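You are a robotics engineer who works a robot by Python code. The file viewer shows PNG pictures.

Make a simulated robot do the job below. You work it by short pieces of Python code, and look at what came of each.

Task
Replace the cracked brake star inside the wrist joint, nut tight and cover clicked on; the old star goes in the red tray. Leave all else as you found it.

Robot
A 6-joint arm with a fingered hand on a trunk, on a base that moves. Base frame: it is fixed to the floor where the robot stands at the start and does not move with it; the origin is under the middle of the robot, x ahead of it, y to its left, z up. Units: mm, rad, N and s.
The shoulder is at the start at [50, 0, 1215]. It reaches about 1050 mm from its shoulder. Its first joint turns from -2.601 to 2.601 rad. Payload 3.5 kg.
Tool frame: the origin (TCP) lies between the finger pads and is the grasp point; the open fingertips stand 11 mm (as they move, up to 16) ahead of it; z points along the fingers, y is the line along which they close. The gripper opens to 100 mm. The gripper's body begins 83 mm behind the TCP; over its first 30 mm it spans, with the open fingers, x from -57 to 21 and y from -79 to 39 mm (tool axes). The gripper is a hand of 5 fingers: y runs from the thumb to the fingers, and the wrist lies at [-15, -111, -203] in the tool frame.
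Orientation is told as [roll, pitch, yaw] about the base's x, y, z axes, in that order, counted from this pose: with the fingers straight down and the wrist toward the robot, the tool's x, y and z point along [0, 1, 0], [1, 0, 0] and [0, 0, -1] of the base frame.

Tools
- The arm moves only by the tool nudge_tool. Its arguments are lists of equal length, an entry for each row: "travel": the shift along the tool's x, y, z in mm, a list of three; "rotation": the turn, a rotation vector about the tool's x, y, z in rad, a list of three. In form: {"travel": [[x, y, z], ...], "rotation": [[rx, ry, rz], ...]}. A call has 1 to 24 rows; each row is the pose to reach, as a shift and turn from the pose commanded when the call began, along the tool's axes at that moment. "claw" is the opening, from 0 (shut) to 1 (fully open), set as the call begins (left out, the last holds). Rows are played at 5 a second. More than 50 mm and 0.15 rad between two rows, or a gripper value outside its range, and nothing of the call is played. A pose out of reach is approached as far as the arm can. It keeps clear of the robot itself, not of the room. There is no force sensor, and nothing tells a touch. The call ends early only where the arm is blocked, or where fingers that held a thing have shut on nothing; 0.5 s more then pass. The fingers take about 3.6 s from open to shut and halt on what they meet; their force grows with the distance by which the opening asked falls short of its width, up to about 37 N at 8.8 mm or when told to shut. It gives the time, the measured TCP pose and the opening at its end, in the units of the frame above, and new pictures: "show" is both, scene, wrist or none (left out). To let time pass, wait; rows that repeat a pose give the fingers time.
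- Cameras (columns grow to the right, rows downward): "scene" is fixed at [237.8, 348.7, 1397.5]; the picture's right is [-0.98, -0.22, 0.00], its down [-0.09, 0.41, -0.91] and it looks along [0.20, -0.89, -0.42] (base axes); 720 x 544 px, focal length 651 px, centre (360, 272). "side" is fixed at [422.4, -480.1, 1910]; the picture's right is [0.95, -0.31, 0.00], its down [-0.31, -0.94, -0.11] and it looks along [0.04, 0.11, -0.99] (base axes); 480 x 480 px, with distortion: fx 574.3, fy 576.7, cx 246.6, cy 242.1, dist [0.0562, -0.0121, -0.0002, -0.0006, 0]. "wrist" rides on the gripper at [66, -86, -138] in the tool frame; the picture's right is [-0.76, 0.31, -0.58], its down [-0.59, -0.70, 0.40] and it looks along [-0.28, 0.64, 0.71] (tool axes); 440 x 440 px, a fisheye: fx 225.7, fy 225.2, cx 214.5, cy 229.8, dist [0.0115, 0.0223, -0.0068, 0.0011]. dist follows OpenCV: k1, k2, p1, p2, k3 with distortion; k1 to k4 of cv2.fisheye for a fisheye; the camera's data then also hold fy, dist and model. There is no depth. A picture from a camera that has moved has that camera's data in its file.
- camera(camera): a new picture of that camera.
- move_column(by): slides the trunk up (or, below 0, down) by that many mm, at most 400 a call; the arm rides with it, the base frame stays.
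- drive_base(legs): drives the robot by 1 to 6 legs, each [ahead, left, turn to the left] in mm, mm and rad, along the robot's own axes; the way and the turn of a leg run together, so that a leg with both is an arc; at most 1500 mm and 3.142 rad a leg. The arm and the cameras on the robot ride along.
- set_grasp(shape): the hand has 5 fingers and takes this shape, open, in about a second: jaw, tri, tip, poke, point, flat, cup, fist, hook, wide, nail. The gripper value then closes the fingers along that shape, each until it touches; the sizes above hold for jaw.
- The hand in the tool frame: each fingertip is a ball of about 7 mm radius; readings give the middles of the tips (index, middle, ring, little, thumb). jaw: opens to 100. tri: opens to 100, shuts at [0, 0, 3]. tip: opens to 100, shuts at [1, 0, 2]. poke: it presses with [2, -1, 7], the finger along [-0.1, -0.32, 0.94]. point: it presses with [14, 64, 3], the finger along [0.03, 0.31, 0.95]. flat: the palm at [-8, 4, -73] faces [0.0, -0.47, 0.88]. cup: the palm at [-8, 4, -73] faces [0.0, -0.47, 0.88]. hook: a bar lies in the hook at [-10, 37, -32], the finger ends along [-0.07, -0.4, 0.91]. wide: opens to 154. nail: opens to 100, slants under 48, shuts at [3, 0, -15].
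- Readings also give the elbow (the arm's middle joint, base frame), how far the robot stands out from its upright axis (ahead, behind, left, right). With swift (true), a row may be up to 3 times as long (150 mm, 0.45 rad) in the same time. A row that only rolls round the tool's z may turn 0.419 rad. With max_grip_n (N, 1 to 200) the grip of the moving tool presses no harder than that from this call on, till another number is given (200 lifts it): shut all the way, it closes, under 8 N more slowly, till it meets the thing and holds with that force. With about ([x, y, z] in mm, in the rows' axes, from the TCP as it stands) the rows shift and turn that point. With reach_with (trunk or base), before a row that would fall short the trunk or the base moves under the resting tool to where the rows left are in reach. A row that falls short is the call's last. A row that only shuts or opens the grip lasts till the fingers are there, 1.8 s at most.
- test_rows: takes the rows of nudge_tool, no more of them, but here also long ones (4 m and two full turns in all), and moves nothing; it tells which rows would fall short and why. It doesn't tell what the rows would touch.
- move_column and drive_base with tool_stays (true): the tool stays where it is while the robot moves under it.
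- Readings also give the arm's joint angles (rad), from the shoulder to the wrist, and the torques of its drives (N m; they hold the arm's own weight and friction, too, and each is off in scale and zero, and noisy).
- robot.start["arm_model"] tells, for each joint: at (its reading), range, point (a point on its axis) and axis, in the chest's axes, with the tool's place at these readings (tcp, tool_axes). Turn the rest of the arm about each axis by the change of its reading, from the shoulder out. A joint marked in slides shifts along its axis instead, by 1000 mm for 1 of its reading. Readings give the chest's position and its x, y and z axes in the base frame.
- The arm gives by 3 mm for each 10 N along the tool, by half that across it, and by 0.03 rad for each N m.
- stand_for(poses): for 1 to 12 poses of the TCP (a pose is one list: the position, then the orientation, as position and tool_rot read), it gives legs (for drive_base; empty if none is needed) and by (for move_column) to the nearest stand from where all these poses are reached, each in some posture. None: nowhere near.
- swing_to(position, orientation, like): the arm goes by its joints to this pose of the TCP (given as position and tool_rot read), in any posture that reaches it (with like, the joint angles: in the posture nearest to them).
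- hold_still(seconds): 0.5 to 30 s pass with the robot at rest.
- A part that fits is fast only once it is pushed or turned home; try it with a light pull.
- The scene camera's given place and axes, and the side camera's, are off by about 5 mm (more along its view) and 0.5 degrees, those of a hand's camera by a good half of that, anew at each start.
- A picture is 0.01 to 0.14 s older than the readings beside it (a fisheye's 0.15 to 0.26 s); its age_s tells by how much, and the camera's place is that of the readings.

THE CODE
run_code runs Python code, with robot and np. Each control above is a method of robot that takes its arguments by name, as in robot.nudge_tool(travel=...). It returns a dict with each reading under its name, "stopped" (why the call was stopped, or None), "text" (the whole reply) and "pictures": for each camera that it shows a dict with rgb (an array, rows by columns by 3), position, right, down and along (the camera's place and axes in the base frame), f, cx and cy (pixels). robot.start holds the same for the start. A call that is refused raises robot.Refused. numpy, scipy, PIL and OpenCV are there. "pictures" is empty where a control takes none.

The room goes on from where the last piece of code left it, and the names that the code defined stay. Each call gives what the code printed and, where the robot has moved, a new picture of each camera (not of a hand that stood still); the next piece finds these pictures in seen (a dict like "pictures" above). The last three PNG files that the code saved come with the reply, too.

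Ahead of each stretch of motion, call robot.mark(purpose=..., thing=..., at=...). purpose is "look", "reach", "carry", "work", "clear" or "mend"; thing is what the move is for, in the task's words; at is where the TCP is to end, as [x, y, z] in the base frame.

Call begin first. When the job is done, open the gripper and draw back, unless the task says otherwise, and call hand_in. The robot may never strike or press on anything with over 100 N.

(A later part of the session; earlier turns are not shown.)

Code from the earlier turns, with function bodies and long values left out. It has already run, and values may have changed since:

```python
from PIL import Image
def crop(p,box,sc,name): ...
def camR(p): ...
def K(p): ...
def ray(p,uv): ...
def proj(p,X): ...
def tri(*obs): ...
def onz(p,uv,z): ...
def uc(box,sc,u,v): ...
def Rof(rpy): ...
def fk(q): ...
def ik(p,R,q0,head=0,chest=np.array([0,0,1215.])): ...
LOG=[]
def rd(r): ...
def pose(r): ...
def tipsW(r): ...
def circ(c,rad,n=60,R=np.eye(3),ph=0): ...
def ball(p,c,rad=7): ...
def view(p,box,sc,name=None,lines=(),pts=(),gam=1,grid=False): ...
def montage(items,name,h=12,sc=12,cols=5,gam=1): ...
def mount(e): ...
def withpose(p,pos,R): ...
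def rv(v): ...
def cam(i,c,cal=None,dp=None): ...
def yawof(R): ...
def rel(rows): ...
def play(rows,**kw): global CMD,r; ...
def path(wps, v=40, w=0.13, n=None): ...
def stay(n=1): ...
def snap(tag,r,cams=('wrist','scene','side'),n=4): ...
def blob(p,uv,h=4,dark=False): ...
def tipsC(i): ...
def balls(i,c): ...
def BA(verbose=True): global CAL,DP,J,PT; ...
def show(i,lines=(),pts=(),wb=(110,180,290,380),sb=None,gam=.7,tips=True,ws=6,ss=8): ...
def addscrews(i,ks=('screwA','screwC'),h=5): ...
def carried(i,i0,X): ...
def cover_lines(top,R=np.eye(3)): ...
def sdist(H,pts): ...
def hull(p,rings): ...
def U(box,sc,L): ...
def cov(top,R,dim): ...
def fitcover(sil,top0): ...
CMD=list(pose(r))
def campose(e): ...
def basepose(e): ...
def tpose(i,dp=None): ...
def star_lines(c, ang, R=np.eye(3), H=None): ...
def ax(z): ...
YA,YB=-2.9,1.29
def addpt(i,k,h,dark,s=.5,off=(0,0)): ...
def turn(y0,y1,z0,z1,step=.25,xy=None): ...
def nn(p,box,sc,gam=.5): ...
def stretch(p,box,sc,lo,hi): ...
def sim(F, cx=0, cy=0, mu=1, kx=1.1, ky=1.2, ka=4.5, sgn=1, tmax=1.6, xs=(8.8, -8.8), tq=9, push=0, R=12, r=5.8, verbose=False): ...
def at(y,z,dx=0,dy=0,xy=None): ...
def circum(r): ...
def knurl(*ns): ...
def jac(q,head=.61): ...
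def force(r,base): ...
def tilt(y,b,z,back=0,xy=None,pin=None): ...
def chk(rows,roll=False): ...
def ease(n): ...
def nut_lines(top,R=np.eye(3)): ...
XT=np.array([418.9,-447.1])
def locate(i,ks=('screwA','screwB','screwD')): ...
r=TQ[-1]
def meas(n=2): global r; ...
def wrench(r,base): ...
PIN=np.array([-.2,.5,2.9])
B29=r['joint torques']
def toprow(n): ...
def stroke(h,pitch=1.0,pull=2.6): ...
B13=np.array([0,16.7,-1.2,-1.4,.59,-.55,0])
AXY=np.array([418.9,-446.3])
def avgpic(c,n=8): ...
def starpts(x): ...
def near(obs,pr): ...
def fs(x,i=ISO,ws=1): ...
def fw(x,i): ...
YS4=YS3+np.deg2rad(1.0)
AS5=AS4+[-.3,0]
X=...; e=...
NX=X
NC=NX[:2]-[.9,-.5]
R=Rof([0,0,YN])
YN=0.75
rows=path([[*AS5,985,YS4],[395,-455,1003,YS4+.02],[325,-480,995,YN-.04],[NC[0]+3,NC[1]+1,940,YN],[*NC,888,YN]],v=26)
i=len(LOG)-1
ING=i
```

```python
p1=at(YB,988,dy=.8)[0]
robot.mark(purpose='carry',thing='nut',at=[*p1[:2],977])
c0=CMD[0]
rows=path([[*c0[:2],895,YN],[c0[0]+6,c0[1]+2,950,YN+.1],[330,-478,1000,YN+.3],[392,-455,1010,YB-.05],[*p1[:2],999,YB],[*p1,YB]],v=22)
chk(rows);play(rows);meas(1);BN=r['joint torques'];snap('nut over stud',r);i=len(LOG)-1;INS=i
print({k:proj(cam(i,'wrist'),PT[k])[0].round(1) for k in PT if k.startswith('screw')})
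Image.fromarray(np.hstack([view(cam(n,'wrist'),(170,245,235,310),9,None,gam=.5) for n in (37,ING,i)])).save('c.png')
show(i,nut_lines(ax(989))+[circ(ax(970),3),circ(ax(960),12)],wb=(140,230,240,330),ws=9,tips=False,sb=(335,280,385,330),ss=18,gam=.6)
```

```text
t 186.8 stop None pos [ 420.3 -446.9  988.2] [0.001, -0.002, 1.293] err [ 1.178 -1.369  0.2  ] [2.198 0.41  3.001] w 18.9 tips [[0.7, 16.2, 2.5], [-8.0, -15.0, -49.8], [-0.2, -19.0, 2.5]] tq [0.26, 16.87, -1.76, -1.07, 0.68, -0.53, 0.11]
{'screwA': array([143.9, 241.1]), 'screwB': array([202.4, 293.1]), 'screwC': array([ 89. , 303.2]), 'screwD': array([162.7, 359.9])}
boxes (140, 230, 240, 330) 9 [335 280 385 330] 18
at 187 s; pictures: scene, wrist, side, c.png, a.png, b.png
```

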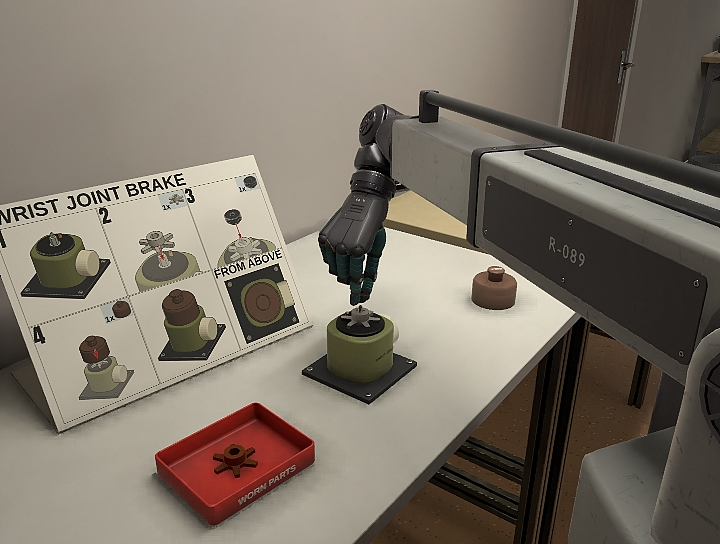

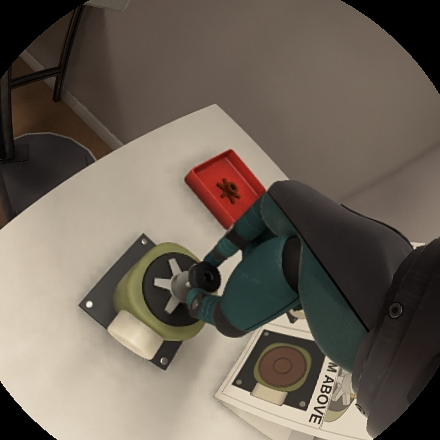

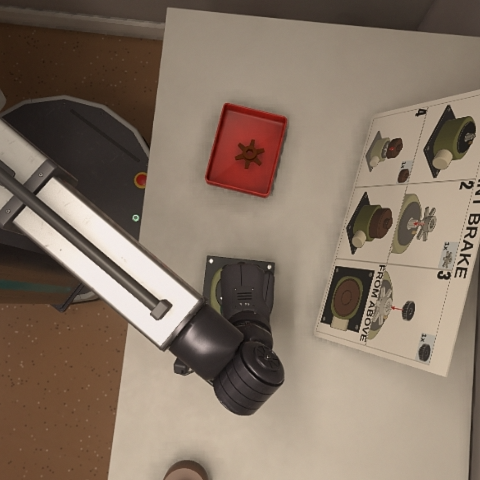

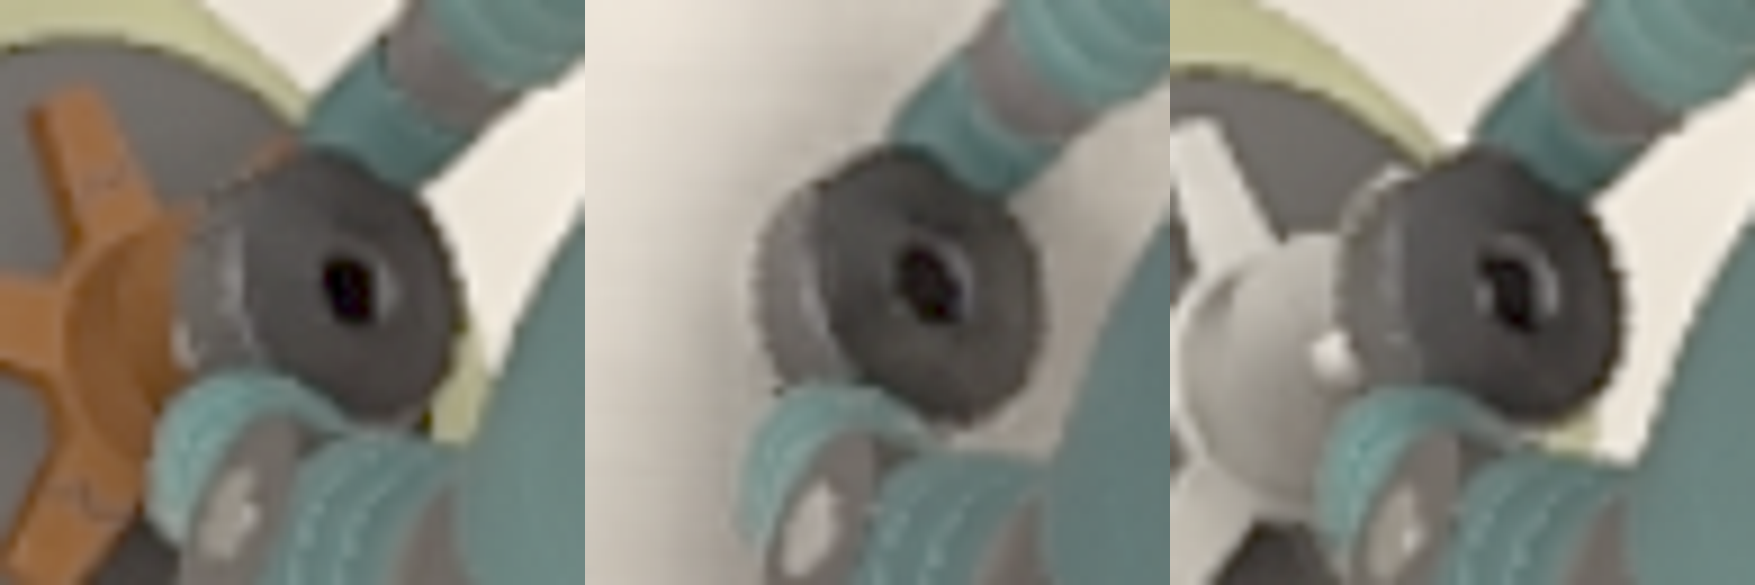

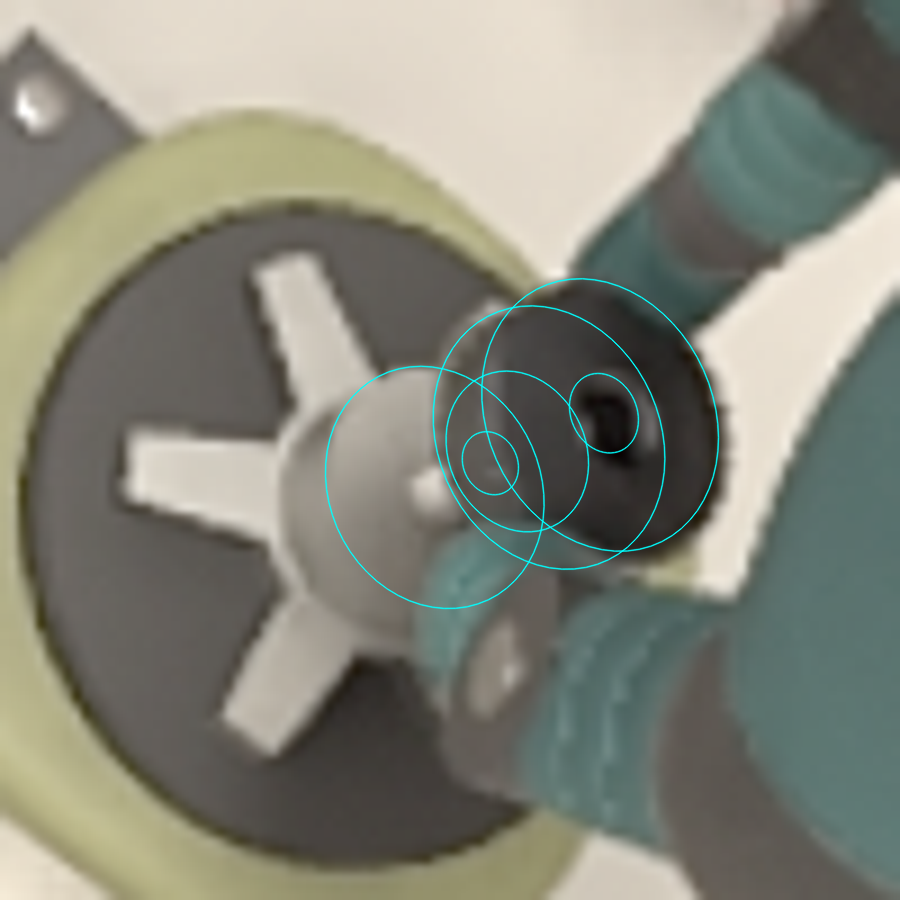

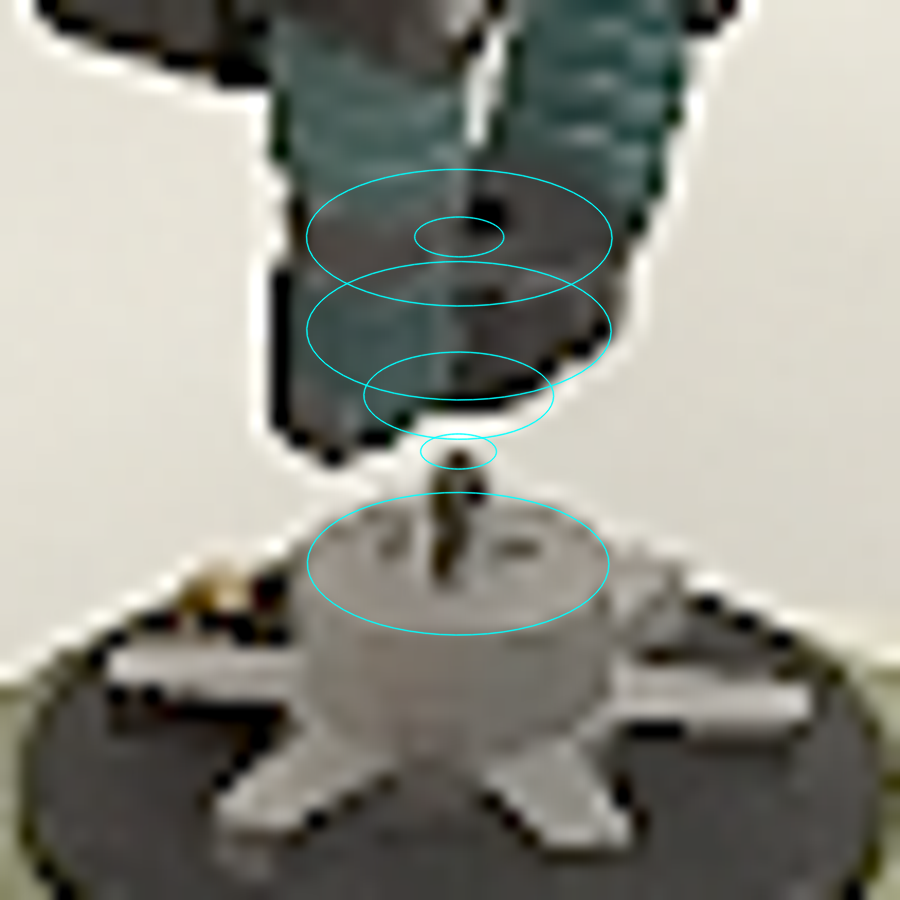

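```python
robot.mark(purpose='carry',thing='nut',at=[*AXY,976])
play([at(YB,z,dy=.7) for z in (986,983.5,981,978.5,976.8,975.8)])
meas(1);wrench(r,BN);wrench(r,B13);snap('nut on stud',r);i=len(LOG)-1;INO=i
print(tpose(i)[0]-CMD[0])
Image.fromarray(np.hstack([view(cam(n,'wrist'),(160,235,235,320),8,None,gam=.5) for n in (35,37,i)])).save('a.png')
Image.fromarray(np.hstack([nn(LOG[n]['scene'],(345,284,377,324),12) for n in (15,35,37,i)])).save('b.png')
```

```text
t 188.8 stop None pos [ 420.1 -445.7  976.1] [-0.001, -0.002, 1.293] err [ 1.006 -0.073  0.3  ] [ 1.647 -1.513  2.999] w 19.0 tips [[-0.5, 16.1, 2.5], [-8.0, -15.0, -49.8], [-0.4, -17.7, 3.1]] tq [1.52, 15.11, -0.54, -0.87, -0.06, -0.38, 0.0]
F tool [ 1.5 -1.6  2.3] T -0.04 nut in tool [ 0.2 -1.4  6.2] tips [-0.5, 16.1, 2.5] [-0.4, -17.7, 3.1] dt [ 1.52 -1.57  0.01 -0.57  0.1   0.05]
F tool [ 1.4 -1.4  2.5] T 0.02 nut in tool [ 0.2 -1.4  6.2] tips [-0.5, 16.1, 2.5] [-0.4, -17.7, 3.1] dt [ 1.3  -1.67  0.26 -0.57  0.05  0.  ]
[ 0.961 -0.37   0.403]
at 189 s; pictures: scene, wrist, side, a.png, b.png
```

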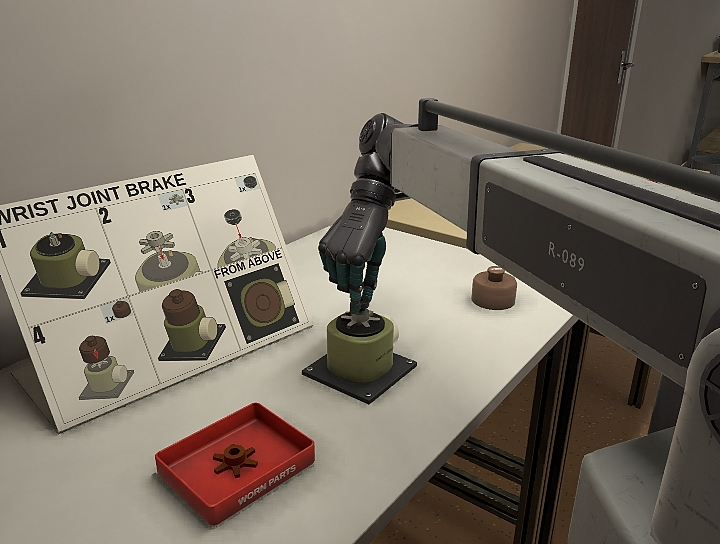

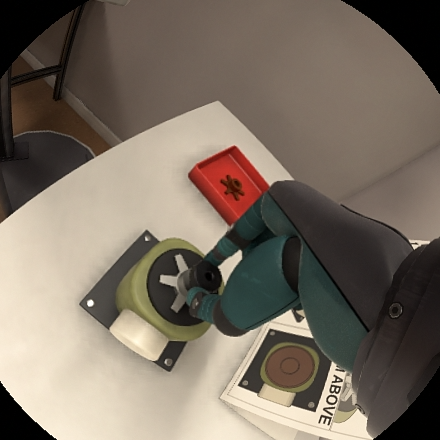

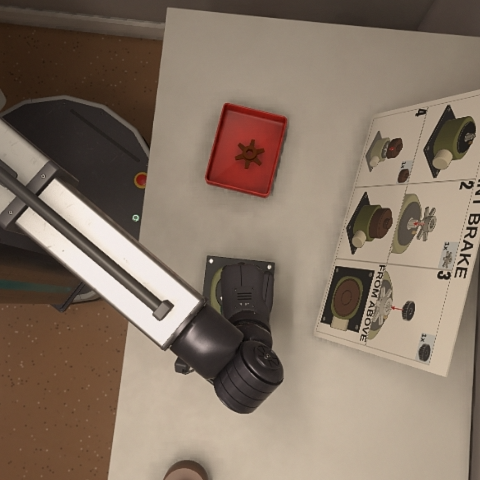

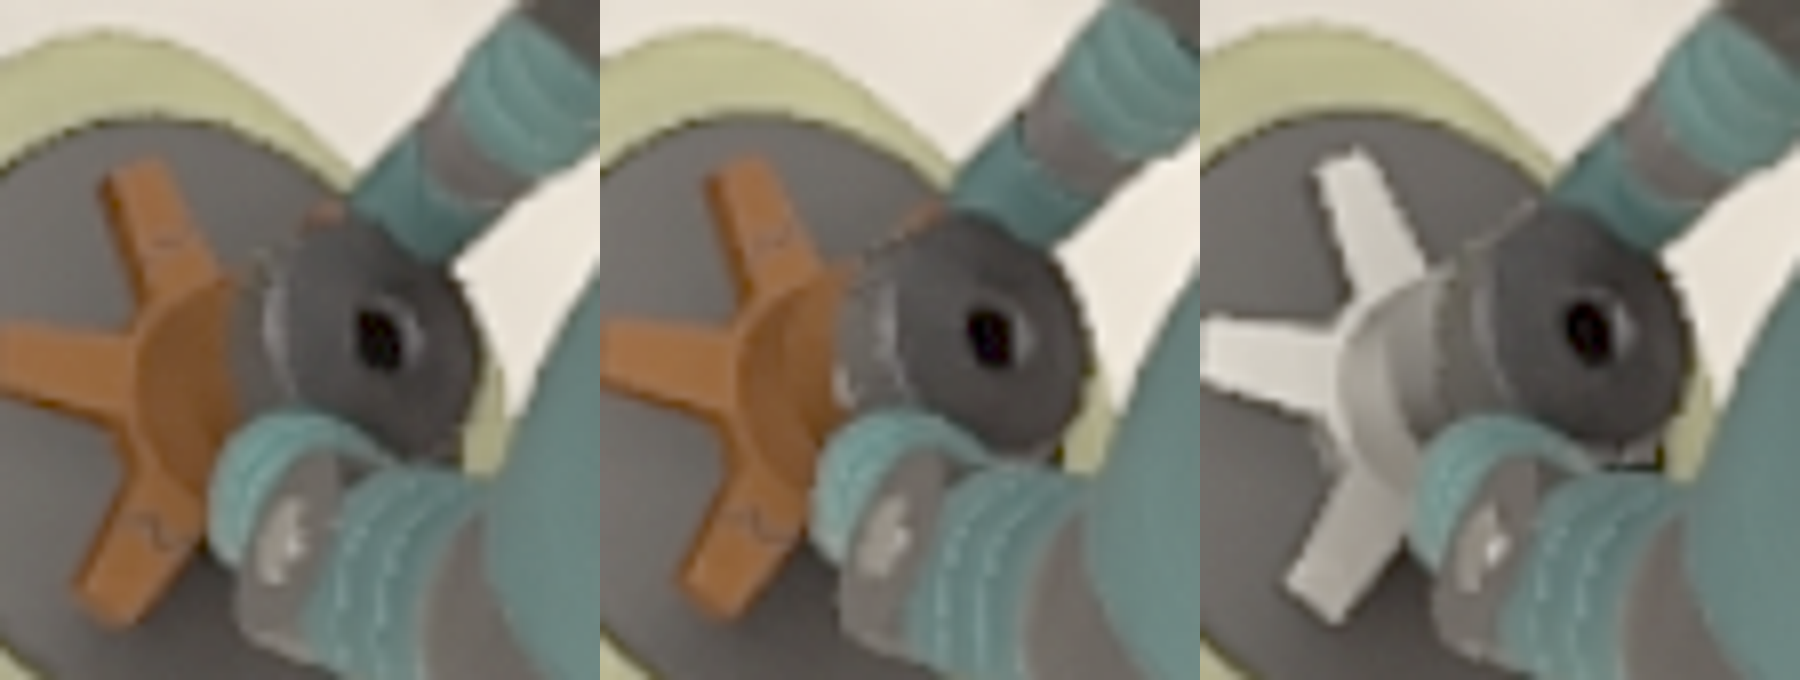

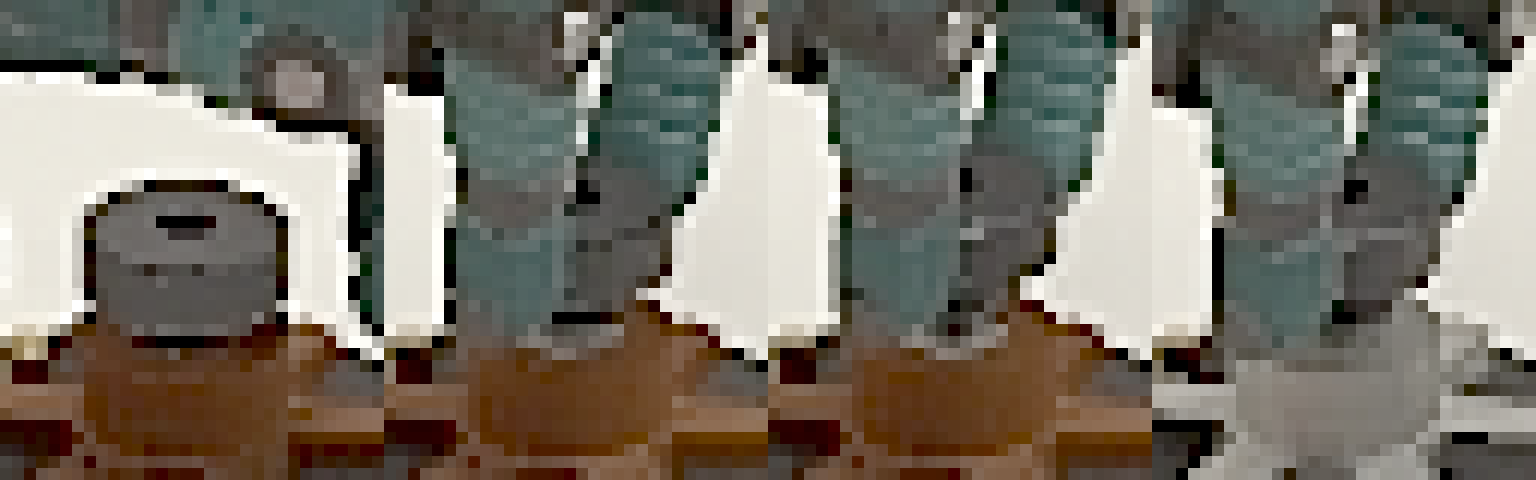

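```python
def cw(z0,z1,dy=0,y1=None,step=.3):
    y1=YA if y1 is None else y1
    rows=turn(YB,y1,z0,z1,step=step)
    return [(p+R@[0,dy,0],R) for p,R in rows]
robot.mark(purpose='work',thing='nut',at=[*AXY,975.1])
play(cw(975.8,975.1,dy=.5,step=.27),max_grip_n=12)
meas(1);wrench(r,B29);snap('cw1',r);i=len(LOG)-1
Image.fromarray(np.hstack([view(cam(n,'wrist'),(160,235,235,320),8,None,gam=.5) for n in (36,i)])).save('a.png')
Image.fromarray(np.hstack([nn(LOG[n]['scene'],(345,284,377,324),12) for n in (15,34,36,i)])).save('b.png')
for n in (15,25,28,30,32,34,36,i): print(n,toprow(n))
```

```text
t 193.0 stop None pos [ 417.7 -446.2  975.4] [-0.001, -0.002, -2.903] err [-0.715  0.22   0.3  ] [ 0.496  2.18  -3.001] w 22.3 tips [[0.7, 16.2, 3.4], [-8.0, -15.0, -49.8], [-0.4, -17.7, 3.1]] tq [1.5, 14.68, -1.15, -2.96, -1.0, -0.41, -0.01]
F tool [0.5 0.6 1.7] T -0.02 nut in tool [ 1.3 -1.5  5.4] tips [0.7, 16.2, 3.4] [-0.4, -17.7, 3.1] dt [ 0.4  -1.12  0.99 -0.01 -0.01  0.03]
15 [ 35.  34.  41.  34.  32. 128. 149. 196. 215. 209. 209. 214. 239.  21.  35.]
25 [ 32.  33.  42.  32.  58. 173. 172. 215. 209. 209. 208. 214. 241.  12.  38.]
28 [ 30.  34.  36.  22. 100. 184. 193. 214. 208. 208. 210. 233. 146.  12.  44.]
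30 [ 29.  31.  42.  14. 128. 170. 201. 213. 208. 208. 212. 242.  32.  34.  36.]
32 [ 29.  32.  38.  34. 158. 149. 214. 211. 208. 208. 223. 195.   5.  43.  31.]
34 [ 37.  39.  23. 137. 163. 206. 212. 208. 208. 209. 244.  73.  26.  45.  24.]
36 [ 38.  22.  82. 178. 178. 218. 208. 208. 208. 216. 226.  14.  39.  41.  19.]
56 [ 86. 136. 151. 166. 167. 191. 214. 209. 208. 212. 240.  13.  38.  42.  19.]
at 193 s; pictures: scene, wrist, side, a.png, b.png
```

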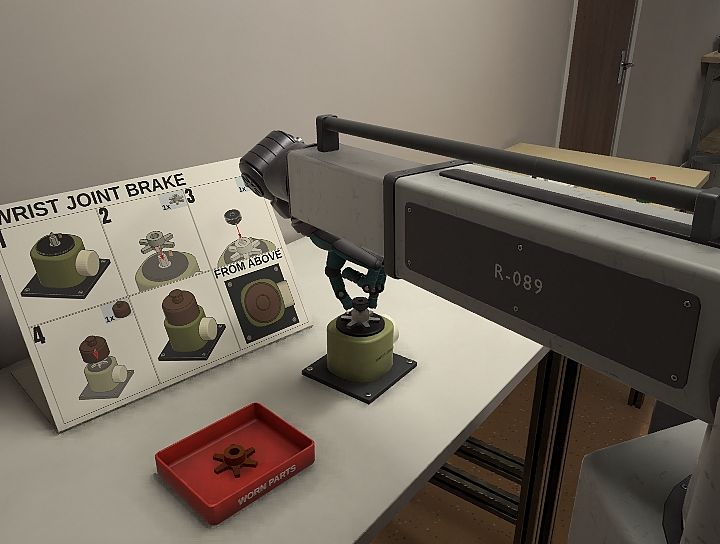

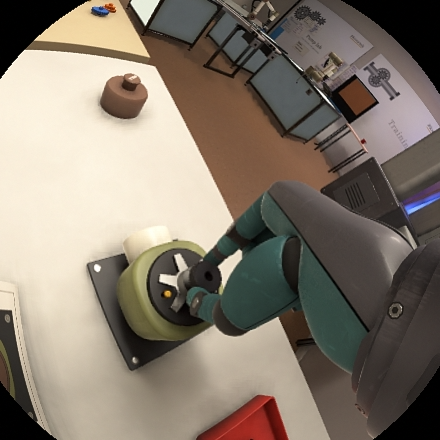

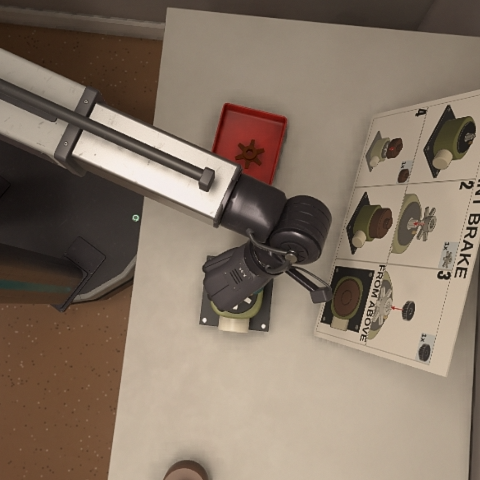

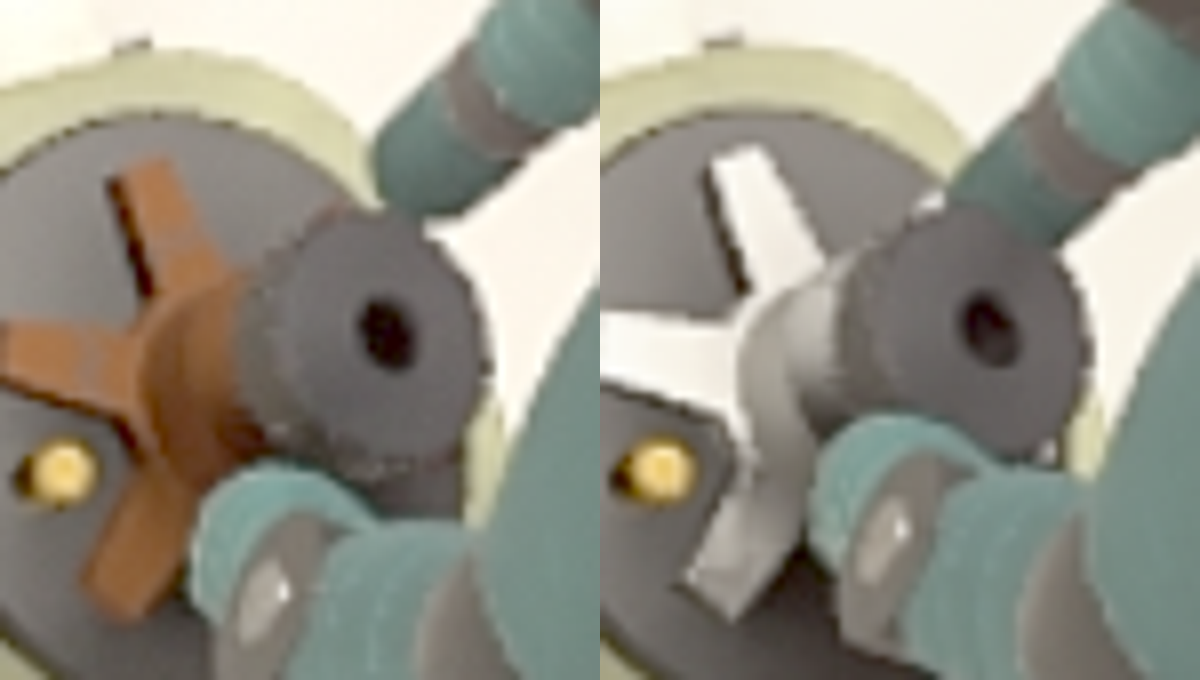

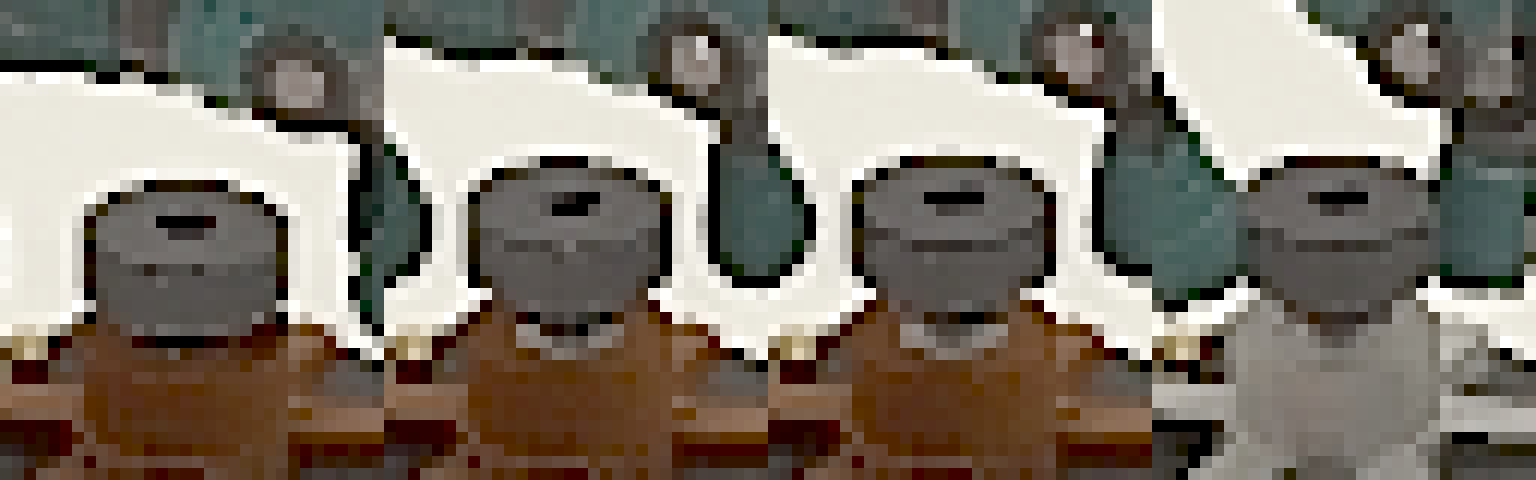

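```python
def cwstroke(h,y1=None):
    y1=YA if y1 is None else y1
    robot.mark(purpose='reach',thing='nut',at=[*AXY,973.2+h])
    play(stay(1),claw=.31)
    play(turn(yawof(CMD[1])[2],YB,CMD[0][2],973.1+h,step=.38))
    h2=h-(YB-y1)/2/np.pi
    robot.mark(purpose='work',thing='nut',at=[*AXY,973.1+h2])
    play(stay(1),claw=0,max_grip_n=12)
    play(cw(973.1+h,973.0+h2,y1=y1))
    wrench(r,B29);snap('cw',r,n=1);i=len(LOG)-1;print(i,toprow(i));return i
ii=[cwstroke(3.35),cwstroke(2.7)]
Image.fromarray(np.hstack([nn(LOG[n]['scene'],(345,284,377,324),12) for n in (34,ii[0],32,ii[1])])).save('b.png')
```

```text
t 195.0 stop None pos [ 417.3 -446.4  975.1] [-0.003, -0.001, -2.903] err [-1.115  0.02   0.   ] [ 2.676  1.685 -3.001] w 34.5 tips [[-1.0, 22.5, 4.7], [-8.0, -13.4, -38.4], [0.3, -23.6, 1.6]] tq [-0.52, 16.03, -0.79, -1.45, -0.6, -0.34, -0.02]
t 198.2 stop None pos [ 418.9 -446.9  976.5] [0.001, -0.002, 1.288] err [ 0.   -0.6   0.05] [ 2.199  0.404 -1.999] w 35.7 tips [[-1.0, 22.5, 4.7], [-9.0, -11.6, -33.2], [0.3, -23.6, 1.6]] tq [-1.57, 15.9, -1.57, -1.28, 0.79, -0.47, -0.03]
t 200.1 stop None pos [ 420.9 -446.8  976.1] [-0.001, -0.004, 1.288] err [ 2.   -0.5  -0.35] [ 3.564 -2.073 -2.002] w 19.7 tips [[0.9, 15.8, 3.0], [-9.1, -14.8, -39.2], [-0.4, -18.8, 1.6]] tq [0.85, 16.97, -1.24, -0.75, 0.24, -0.45, 0.0]
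t 203.6 stop None pos [ 418.7 -446.2  976.1] [0.002, 0.0, -2.896] err [-0.2    0.1    0.417] [-1.941 -0.482  4.   ] w 19.2 tips [[0.9, 15.8, 3.0], [-7.9, -14.5, -49.1], [-1.0, -18.9, 2.0]] tq [-0.69, 15.17, -0.95, -1.78, -0.32, -0.37, -0.02]
F tool [-0.7 -0.7  0.8] T -0.13 nut in tool [ 0.9 -0.7  6.1] tips [0.9, 15.8, 3.0] [-1.0, -18.9, 2.0] dt [-0.5  -0.49 -0.46  0.3   0.01  0.06]
57 [ 88. 133. 150. 165. 176. 200. 214. 208. 207. 209. 242.  87.  21.  47.  28.]
t 205.3 stop None pos [ 420.7 -447.2  975.5] [-0.003, 0.002, -2.9] err [ 1.8   -0.9   -0.183] [ 3.391 -1.224  0.003] w 28.2 tips [[0.4, 23.0, 3.6], [-8.5, -13.0, -35.5], [0.3, -23.8, 3.4]] tq [-0.39, 15.73, -1.21, -1.15, -0.61, -0.43, -0.06]
t 208.6 stop None pos [ 418.5 -446.3  975. ] [0.0, 0.002, 1.287] err [-0.4  0.  -0.8] [-1.921  0.557 -3.   ] w 28.0 tips [[0.4, 23.0, 3.6], [-8.5, -11.4, -32.1], [0.3, -23.8, 3.4]] tq [-0.79, 17.23, -0.74, -1.14, 0.47, -0.61, 0.03]
t 210.1 stop None pos [ 419.  -446.6  974.9] [0.002, 0.002, 1.287] err [ 0.1 -0.3 -0.9] [-1.364  2.478 -3.002] w 26.2 tips [[-0.5, 16.7, 2.6], [-8.1, -14.8, -39.9], [0.3, -16.4, 2.2]] tq [-1.14, 16.56, -1.18, -2.19, 0.74, -0.84, 0.06]
t 213.5 stop None pos [ 421.1 -446.7  974.1] [0.006, -0.001, -2.901] err [ 2.2   -0.4   -0.933] [-6.065 -0.462 -0.997] w 24.6 tips [[1.4, 16.8, 3.5], [-8.0, -15.8, -48.8], [0.3, -16.4, 2.2]] tq [1.37, 14.91, -1.52, -3.46, -1.03, -0.76, 0.05]
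F tool [-0.4  3.   0.4] T -0.14 nut in tool [-0.1  1.6  4.1] tips [1.4, 16.8, 3.5] [0.3, -16.4, 2.2] dt [ 1.56 -0.75 -2.14 -0.41 -0.38  0.13]
58 [ 81.  98. 158. 169. 184. 188. 214. 209. 208. 208. 220. 214.   3.  40.  38.]
at 213 s; pictures: scene, wrist, side, b.png
```

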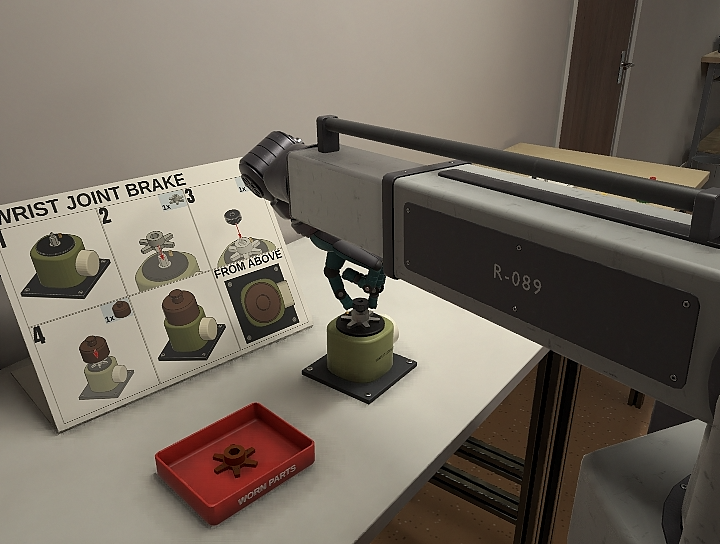

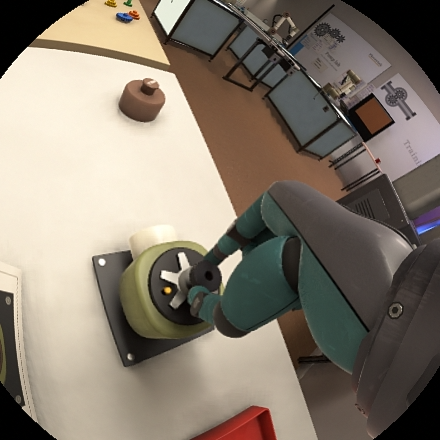

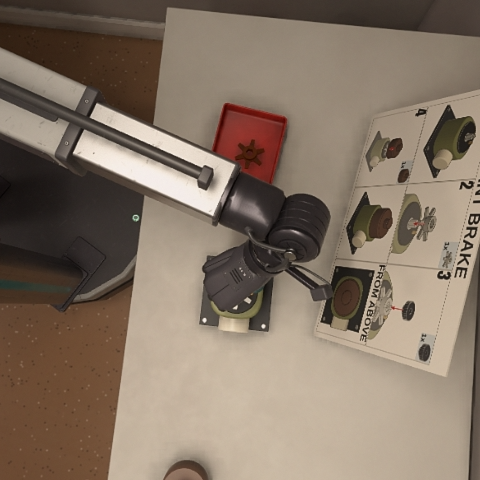

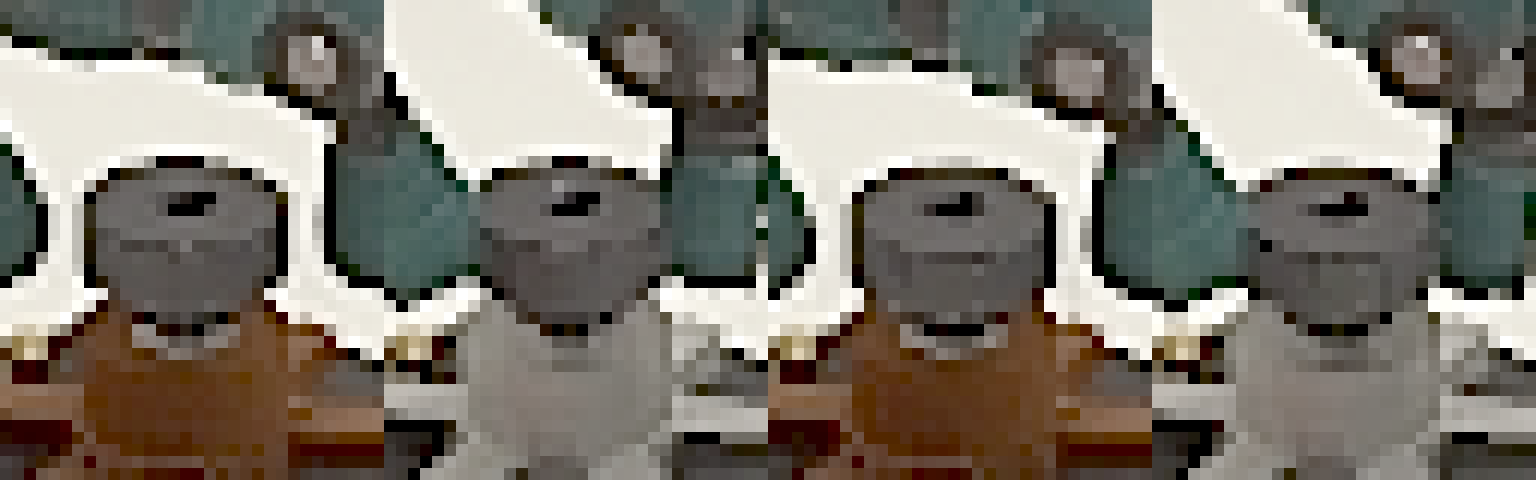

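```python
ii=[cwstroke(2.05),cwstroke(1.4)]
Image.fromarray(np.hstack([nn(LOG[n]['scene'],(345,284,377,324),12) for n in (30,ii[0],28,ii[1])])).save('b.png')
for n in range(8,29): print(n,LOG[n]['tag'],LOG[n]['cmd'][0].round(1).tolist(),yawof(LOG[n]['cmd'][1]).round(2),LOG[n]['r']['fingertips'][0],LOG[n]['r']['fingertips'][4],np.round(LOG[n]['r']['joint torques'],2).tolist())
print(PIN,XT)
```

```text
t 214.4 stop None pos [ 418.5 -445.4  974.5] [0.004, -0.003, -2.901] err [-0.4    0.9   -0.533] [-4.601  1.958 -0.994] w 32.9 tips [[0.8, 18.9, 2.9], [-8.0, -15.8, -48.8], [-1.4, -20.9, 2.0]] tq [-0.29, 16.0, -0.94, -1.58, -0.75, -0.42, -0.04]
t 217.4 stop None pos [ 419.2 -448.1  975.7] [-0.003, 0.004, 1.291] err [ 0.3  -1.8   0.55] [-4.674 -1.776  1.006] w 27.9 tips [[-0.1, 22.2, 4.4], [-7.8, -11.6, -33.3], [0.1, -22.8, 1.9]] tq [-1.08, 16.46, -0.87, -1.27, 0.46, -0.64, 0.07]
t 218.7 stop None pos [ 419.  -447.9  975.8] [0.002, 0.002, 1.287] err [ 0.1  -1.6   0.65] [-1.364  2.478 -3.002] w 20.1 tips [[1.0, 17.5, 4.7], [-7.8, -15.2, -38.1], [-0.6, -17.6, 2.3]] tq [0.01, 17.5, -1.57, -0.8, 0.42, -0.37, 0.0]
t 222.1 stop None pos [ 420.2 -446.6  975.3] [0.012, 0.002, -2.897] err [ 1.3   -0.3    0.917] [-11.166  -4.83    2.988] w 17.4 tips [[-0.7, 16.2, 2.5], [-8.2, -15.6, -49.4], [1.3, -17.9, 3.5]] tq [0.3, 15.68, -0.88, -1.17, -0.41, -0.09, -0.03]
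F tool [ 0.6 -0.3  1.1] T -0.05 nut in tool [0.1 0.7 5.3] tips [-0.7, 16.2, 2.5] [1.3, -17.9, 3.5] dt [0.49 0.02 0.15 0.21 0.29 0.05]
59 [ 92. 112. 168. 186. 185. 198. 214. 209. 208. 208. 210. 249.  38.  32.  36.]
t 223.6 stop None pos [ 420.9 -446.7  973.7] [-0.001, 0.002, -2.898] err [ 2.    -0.4   -0.683] [ 1.451 -1.701  2.001] w 27.9 tips [[0.2, 22.6, 4.0], [-7.8, -12.8, -35.5], [0.9, -23.8, 2.8]] tq [0.05, 15.18, -1.04, -1.33, -0.61, -0.43, -0.04]
t 226.7 stop None pos [ 421.1 -446.6  973.4] [-0.003, 0.001, 1.287] err [ 2.2 -0.3 -1.1] [-1.796 -2.603 -2.998] w 27.2 tips [[0.4, 21.8, 3.9], [-9.2, -11.7, -31.7], [0.9, -23.8, 2.8]] tq [0.27, 16.12, -0.9, -0.77, 0.66, -0.57, 0.03]
t 228.0 stop None pos [ 419.5 -444.2  974.6] [0.002, -0.001, 1.284] err [0.6 2.1 0.1] [ 1.52   1.64  -5.999] w 17.8 tips [[1.8, 15.4, 3.6], [-9.0, -14.8, -38.7], [0.4, -18.5, 3.2]] tq [0.88, 17.03, -1.25, -2.03, 0.32, -0.66, 0.11]
t 231.4 stop None pos [ 419.9 -446.5  973. ] [0.003, 0.003, -2.901] err [ 1.    -0.2   -0.733] [-2.197 -3.63  -1.004] w 17.8 tips [[1.0, 15.3, 2.9], [-7.6, -15.2, -48.7], [-0.8, -18.5, 3.0]] tq [-2.25, 17.41, -0.93, 0.11, -0.09, -0.1, 0.04]
F tool [-0.5 -3.8 -1.9] T -0.21 nut in tool [0.4 0.4 3. ] tips [1.0, 15.3, 2.9] [-0.8, -18.5, 3.0] dt [-2.06  1.75  1.43  0.53  0.28  0.12]
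60 [ 86.  89. 124. 171. 168. 187. 206. 213. 209. 208. 209. 228. 174.   7.  41.]
8 turn1 [419.2, -446.2, 975.0] [0.   0.   1.29] [8.6, 11.6, 3.2] [11.4, -0.8, -3.0] [-1.04, 15.9, -1.06, 12.96, 0.77, 3.42, -0.63]
9 open1 [419.2, -446.2, 975.0] [0.   0.   1.29] [9.0, 26.8, 4.0] [-0.1, -30.3, 3.0] [0.01, 16.7, -0.8, -1.28, 0.59, -0.63, -0.01]
10 back1 [419.2, -446.2, 973.0] [ 0.   0.  -2.9] [9.0, 26.8, 4.0] [-0.6, -28.4, 2.9] [0.48, 15.1, -1.36, -2.04, -0.58, -0.44, -0.02]
11 grip2 [419.2, -446.2, 973.0] [ 0.   0.  -2.9] [11.0, 14.0, 4.0] [-0.2, -15.7, 1.9] [0.97, 15.75, -1.37, -4.48, -1.08, -0.99, 0.0]
12 push [421.6, -451.2, 973.0] [ 0.   0.  -2.7] [9.8, 14.7, 4.8] [4.3, -15.4, 1.9] [5.13, 19.94, -1.06, 16.24, -3.56, 4.24, 0.58]
13 push2 [425.3, -455.3, 973.0] [ 0.    0.   -2.55] [7.1, 17.2, 3.6] [6.5, -14.7, 1.6] [3.76, 24.21, -1.19, 34.19, -4.11, 8.92, 1.1]
14 push3 [422.0, -460.4, 973.0] [ 0.    0.   -2.95] [6.3, 5.6, 0.9] [-0.3, 1.0, -4.9] [-8.8, 17.39, -0.66, -2.63, 1.44, -1.2, -0.29]
15 open3 [419.2, -446.2, 973.0] [ 0.   0.  -2.9] [8.9, 26.5, 3.4] [-0.7, -27.3, 2.4] [-0.57, 15.26, -1.09, -1.76, -0.59, -0.45, -0.04]
16 tilt over [430.8, -450.8, 981.2] [-0.87 -0.   -1.95] [-0.1, 26.8, 3.6] [-0.4, -29.0, 3.1] [-0.26, 17.74, -1.06, -3.94, -0.85, -0.45, 0.03]
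17 tilt grip [420.9, -447.9, 972.1] [-0.87 -0.   -1.95] [-0.2, 17.5, 3.3] [-0.2, -14.8, 2.6] [1.07, 17.98, -0.64, -0.29, -1.37, 0.53, 0.07]
18 tilt turn [421.0, -446.1, 972.5] [-0.87  0.   -1.4 ] [-0.2, 17.5, 3.3] [3.8, -13.0, 1.6] [5.23, 16.99, -1.23, -2.63, -2.62, 0.32, -0.06]
19 tilt hold [421.0, -446.1, 972.5] [-0.87  0.   -1.4 ] [0.5, 16.1, 3.7] [1.8, -13.9, 1.2] [6.88, 16.39, -1.06, -9.14, -3.27, -1.27, -0.35]
20 tilt hold2 [421.0, -446.1, 972.5] [-0.87  0.   -1.4 ] [0.5, 16.1, 3.7] [0.8, -14.0, 1.2] [7.39, 16.0, -0.73, -9.63, -3.25, -1.52, -0.38]
21 flat open [421.8, -446.9, 971.2] [-1.33 -0.   -1.6 ] [0.3, 26.1, 3.6] [-0.6, -26.9, 2.9] [-0.62, 16.27, -1.14, -7.11, -1.06, -0.46, -0.06]
22 flat grip [421.1, -446.9, 970.6] [-1.33 -0.   -1.6 ] [1.4, 16.7, 2.9] [0.4, -14.8, 1.7] [0.8, 17.48, -1.25, -3.99, -1.54, 0.68, 0.06]
23 flat turn [420.9, -446.3, 970.6] [-1.33  0.   -1.33] [-0.5, 19.1, 3.2] [0.5, -14.5, 1.2] [1.77, 18.23, -1.19, -3.69, -2.12, 0.89, -0.01]
24 flat turn2 [419.5, -444.8, 971.0] [-1.33  0.   -0.6 ] [-0.2, 18.6, 3.3] [-1.0, -14.3, 1.6] [-0.8, 15.06, -1.18, -4.18, -1.79, 0.57, 0.02]
25 back2 [419.4, -446.9, 973.6] [ 0.   0.  -2.9] [0.0, 24.9, 3.9] [-0.8, -26.3, 2.9] [-0.19, 15.66, -1.32, -1.32, -0.62, -0.38, -0.08]
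26 spin1 [418.8, -446.5, 974.6] [0.   0.   1.29] [1.6, 17.4, 4.0] [2.7, -17.5, 2.6] [0.89, 17.18, -1.27, -1.58, 0.06, -0.7, 0.03]
27 pull1 [418.8, -446.5, 976.8] [0.   0.   1.29] [1.6, 17.4, 4.0] [1.0, -17.7, 3.4] [1.57, 17.97, -1.45, -0.83, 0.28, -0.66, -0.02]
28 back3 [418.8, -446.5, 974.7] [ 0.   0.  -2.9] [-0.2, 23.0, 3.8] [0.3, -25.3, 3.0] [-0.35, 15.97, -1.38, -1.41, -0.63, -0.5, -0.01]
[-0.2  0.5  2.9] [ 418.9 -447.1]
at 231 s; pictures: scene, wrist, side, b.png
```

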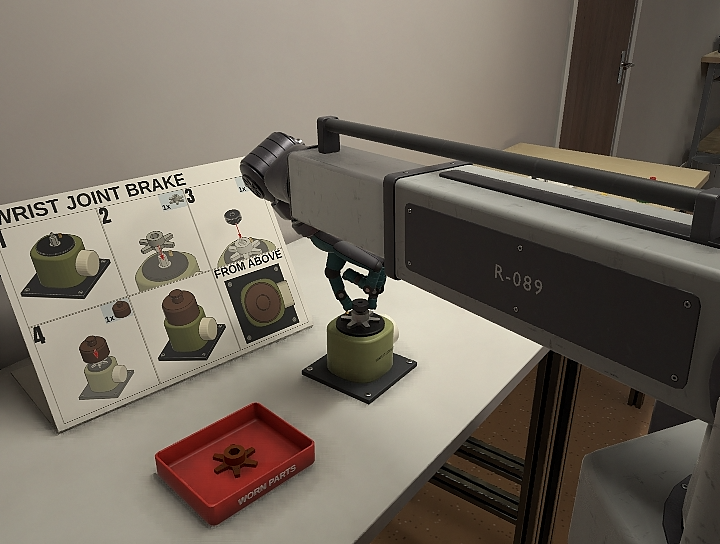

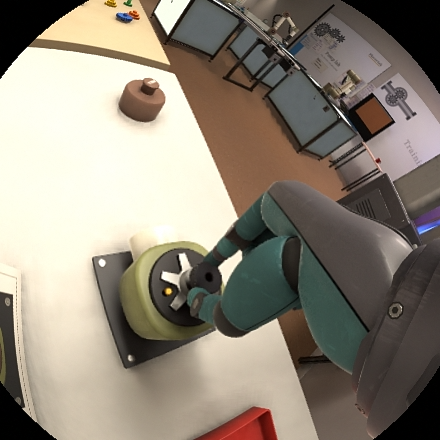

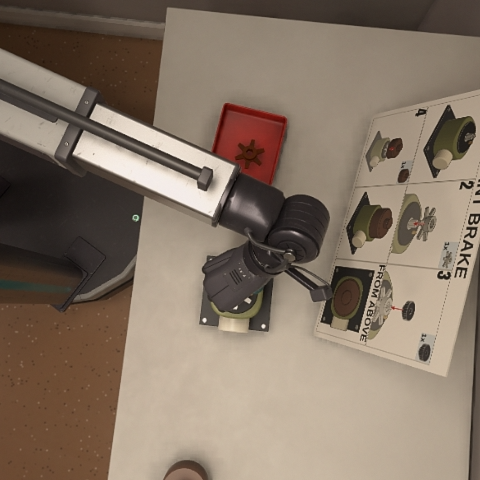

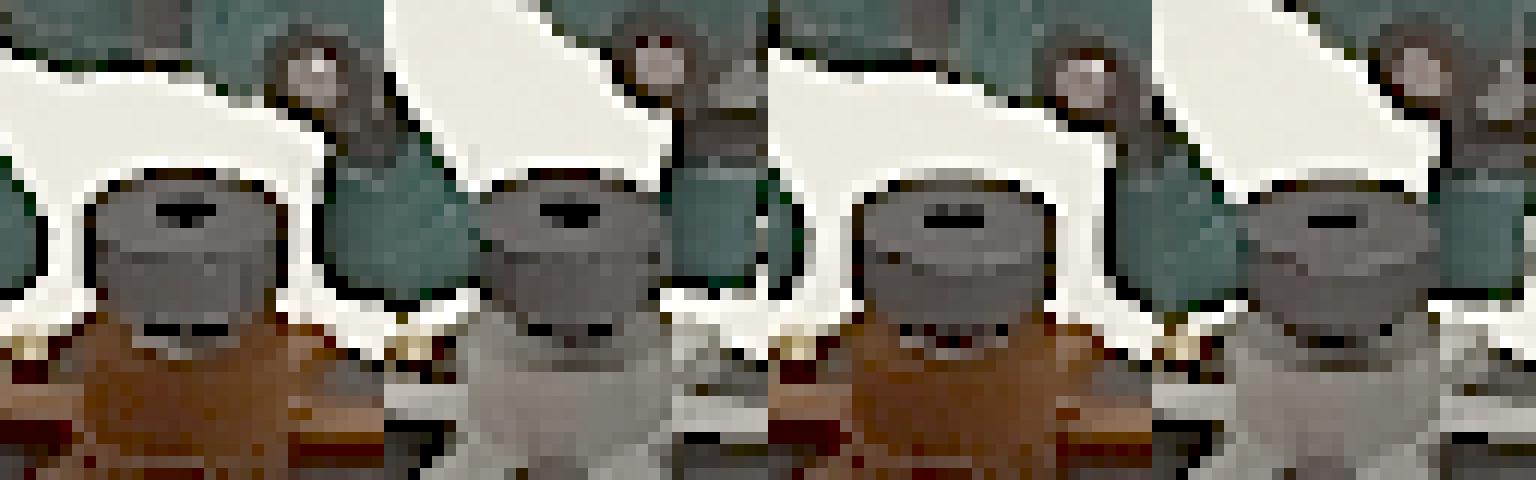

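```python
i=cwstroke(.75,y1=-2.45)
for n in (4,5,6,7,10,15,25): print(n,LOG[n]['tag'],toprow(n))
Image.fromarray(np.hstack([nn(LOG[n]['scene'],(345,284,377,324),12) for n in (15,25,28,i)])).save('b.png')
```

```text
t 232.9 stop None pos [ 420.3 -446.4  973.3] [0.002, 0.004, -2.901] err [ 1.4   -0.1   -0.433] [-0.987 -4.362 -1.004] w 31.7 tips [[0.1, 23.2, 4.1], [-8.3, -13.7, -35.2], [0.4, -23.0, 3.3]] tq [-0.45, 15.19, -0.9, -1.82, -0.61, -0.45, -0.04]
t 236.1 stop None pos [ 419.7 -446.2  974.1] [-0.006, 0.001, 1.288] err [0.8  0.1  0.25] [-2.629 -5.485 -1.997] w 31.3 tips [[0.1, 23.2, 4.1], [-9.3, -12.2, -32.3], [0.4, -23.0, 3.3]] tq [-0.17, 17.26, -1.05, -1.78, 0.53, -0.56, 0.01]
t 237.4 stop None pos [ 420.  -446.   974.1] [-0.003, -0.001, 1.289] err [1.1  0.3  0.25] [ 0.128 -3.16  -1.001] w 19.5 tips [[0.6, 16.6, 4.7], [-8.2, -15.1, -38.5], [0.6, -18.0, 2.5]] tq [-0.31, 17.48, -0.89, -1.42, 0.6, -0.54, -0.05]
t 240.7 stop None pos [ 419.8 -445.7  971.1] [0.004, -0.002, -2.454] err [ 0.9    0.6   -2.055] [-4.358 -1.002 -3.996] w 23.5 tips [[1.7, 15.4, 2.4], [-7.7, -16.5, -48.1], [1.8, -17.2, 2.5]] tq [-0.67, 14.87, -0.91, -0.77, -1.01, 0.0, 0.04]
F tool [1.3 0.7 0.1] T -0.09 nut in tool [0.8 1.  1.1] tips [1.7, 15.4, 2.4] [1.8, -17.2, 2.5] dt [-0.48 -0.79  0.55 -0.39  0.38  0.12]
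61 [214. 207. 207. 208. 209. 208. 208. 208. 208. 208. 208. 214. 241.  11.  32.]
4 cover up [ 55.  54.  53.  53.  53.  52.  51.  24. 142. 232. 208. 213. 241.  20.  15.]
5 cover lost [206. 205. 205. 206. 206. 206. 206. 205. 205. 204. 204. 208. 232.  28.  47.]
6 over nut [207. 207. 208. 208. 209. 208. 208. 208. 208. 208. 209. 213. 239.  22.  38.]
7 nut gripped [ 39.  30.  30. 133. 125. 175. 216. 211. 208. 208. 208. 213. 240.  21.  31.]
10 back1 [ 22.  27.  28.  31.  31.  53. 169. 169. 217. 209. 208. 214. 239.  22.  37.]
15 open3 [ 35.  34.  41.  34.  32. 128. 149. 196. 215. 209. 209. 214. 239.  21.  35.]
25 back2 [ 32.  33.  42.  32.  58. 173. 172. 215. 209. 209. 208. 214. 241.  12.  38.]
at 241 s; pictures: scene, wrist, side, b.png
```

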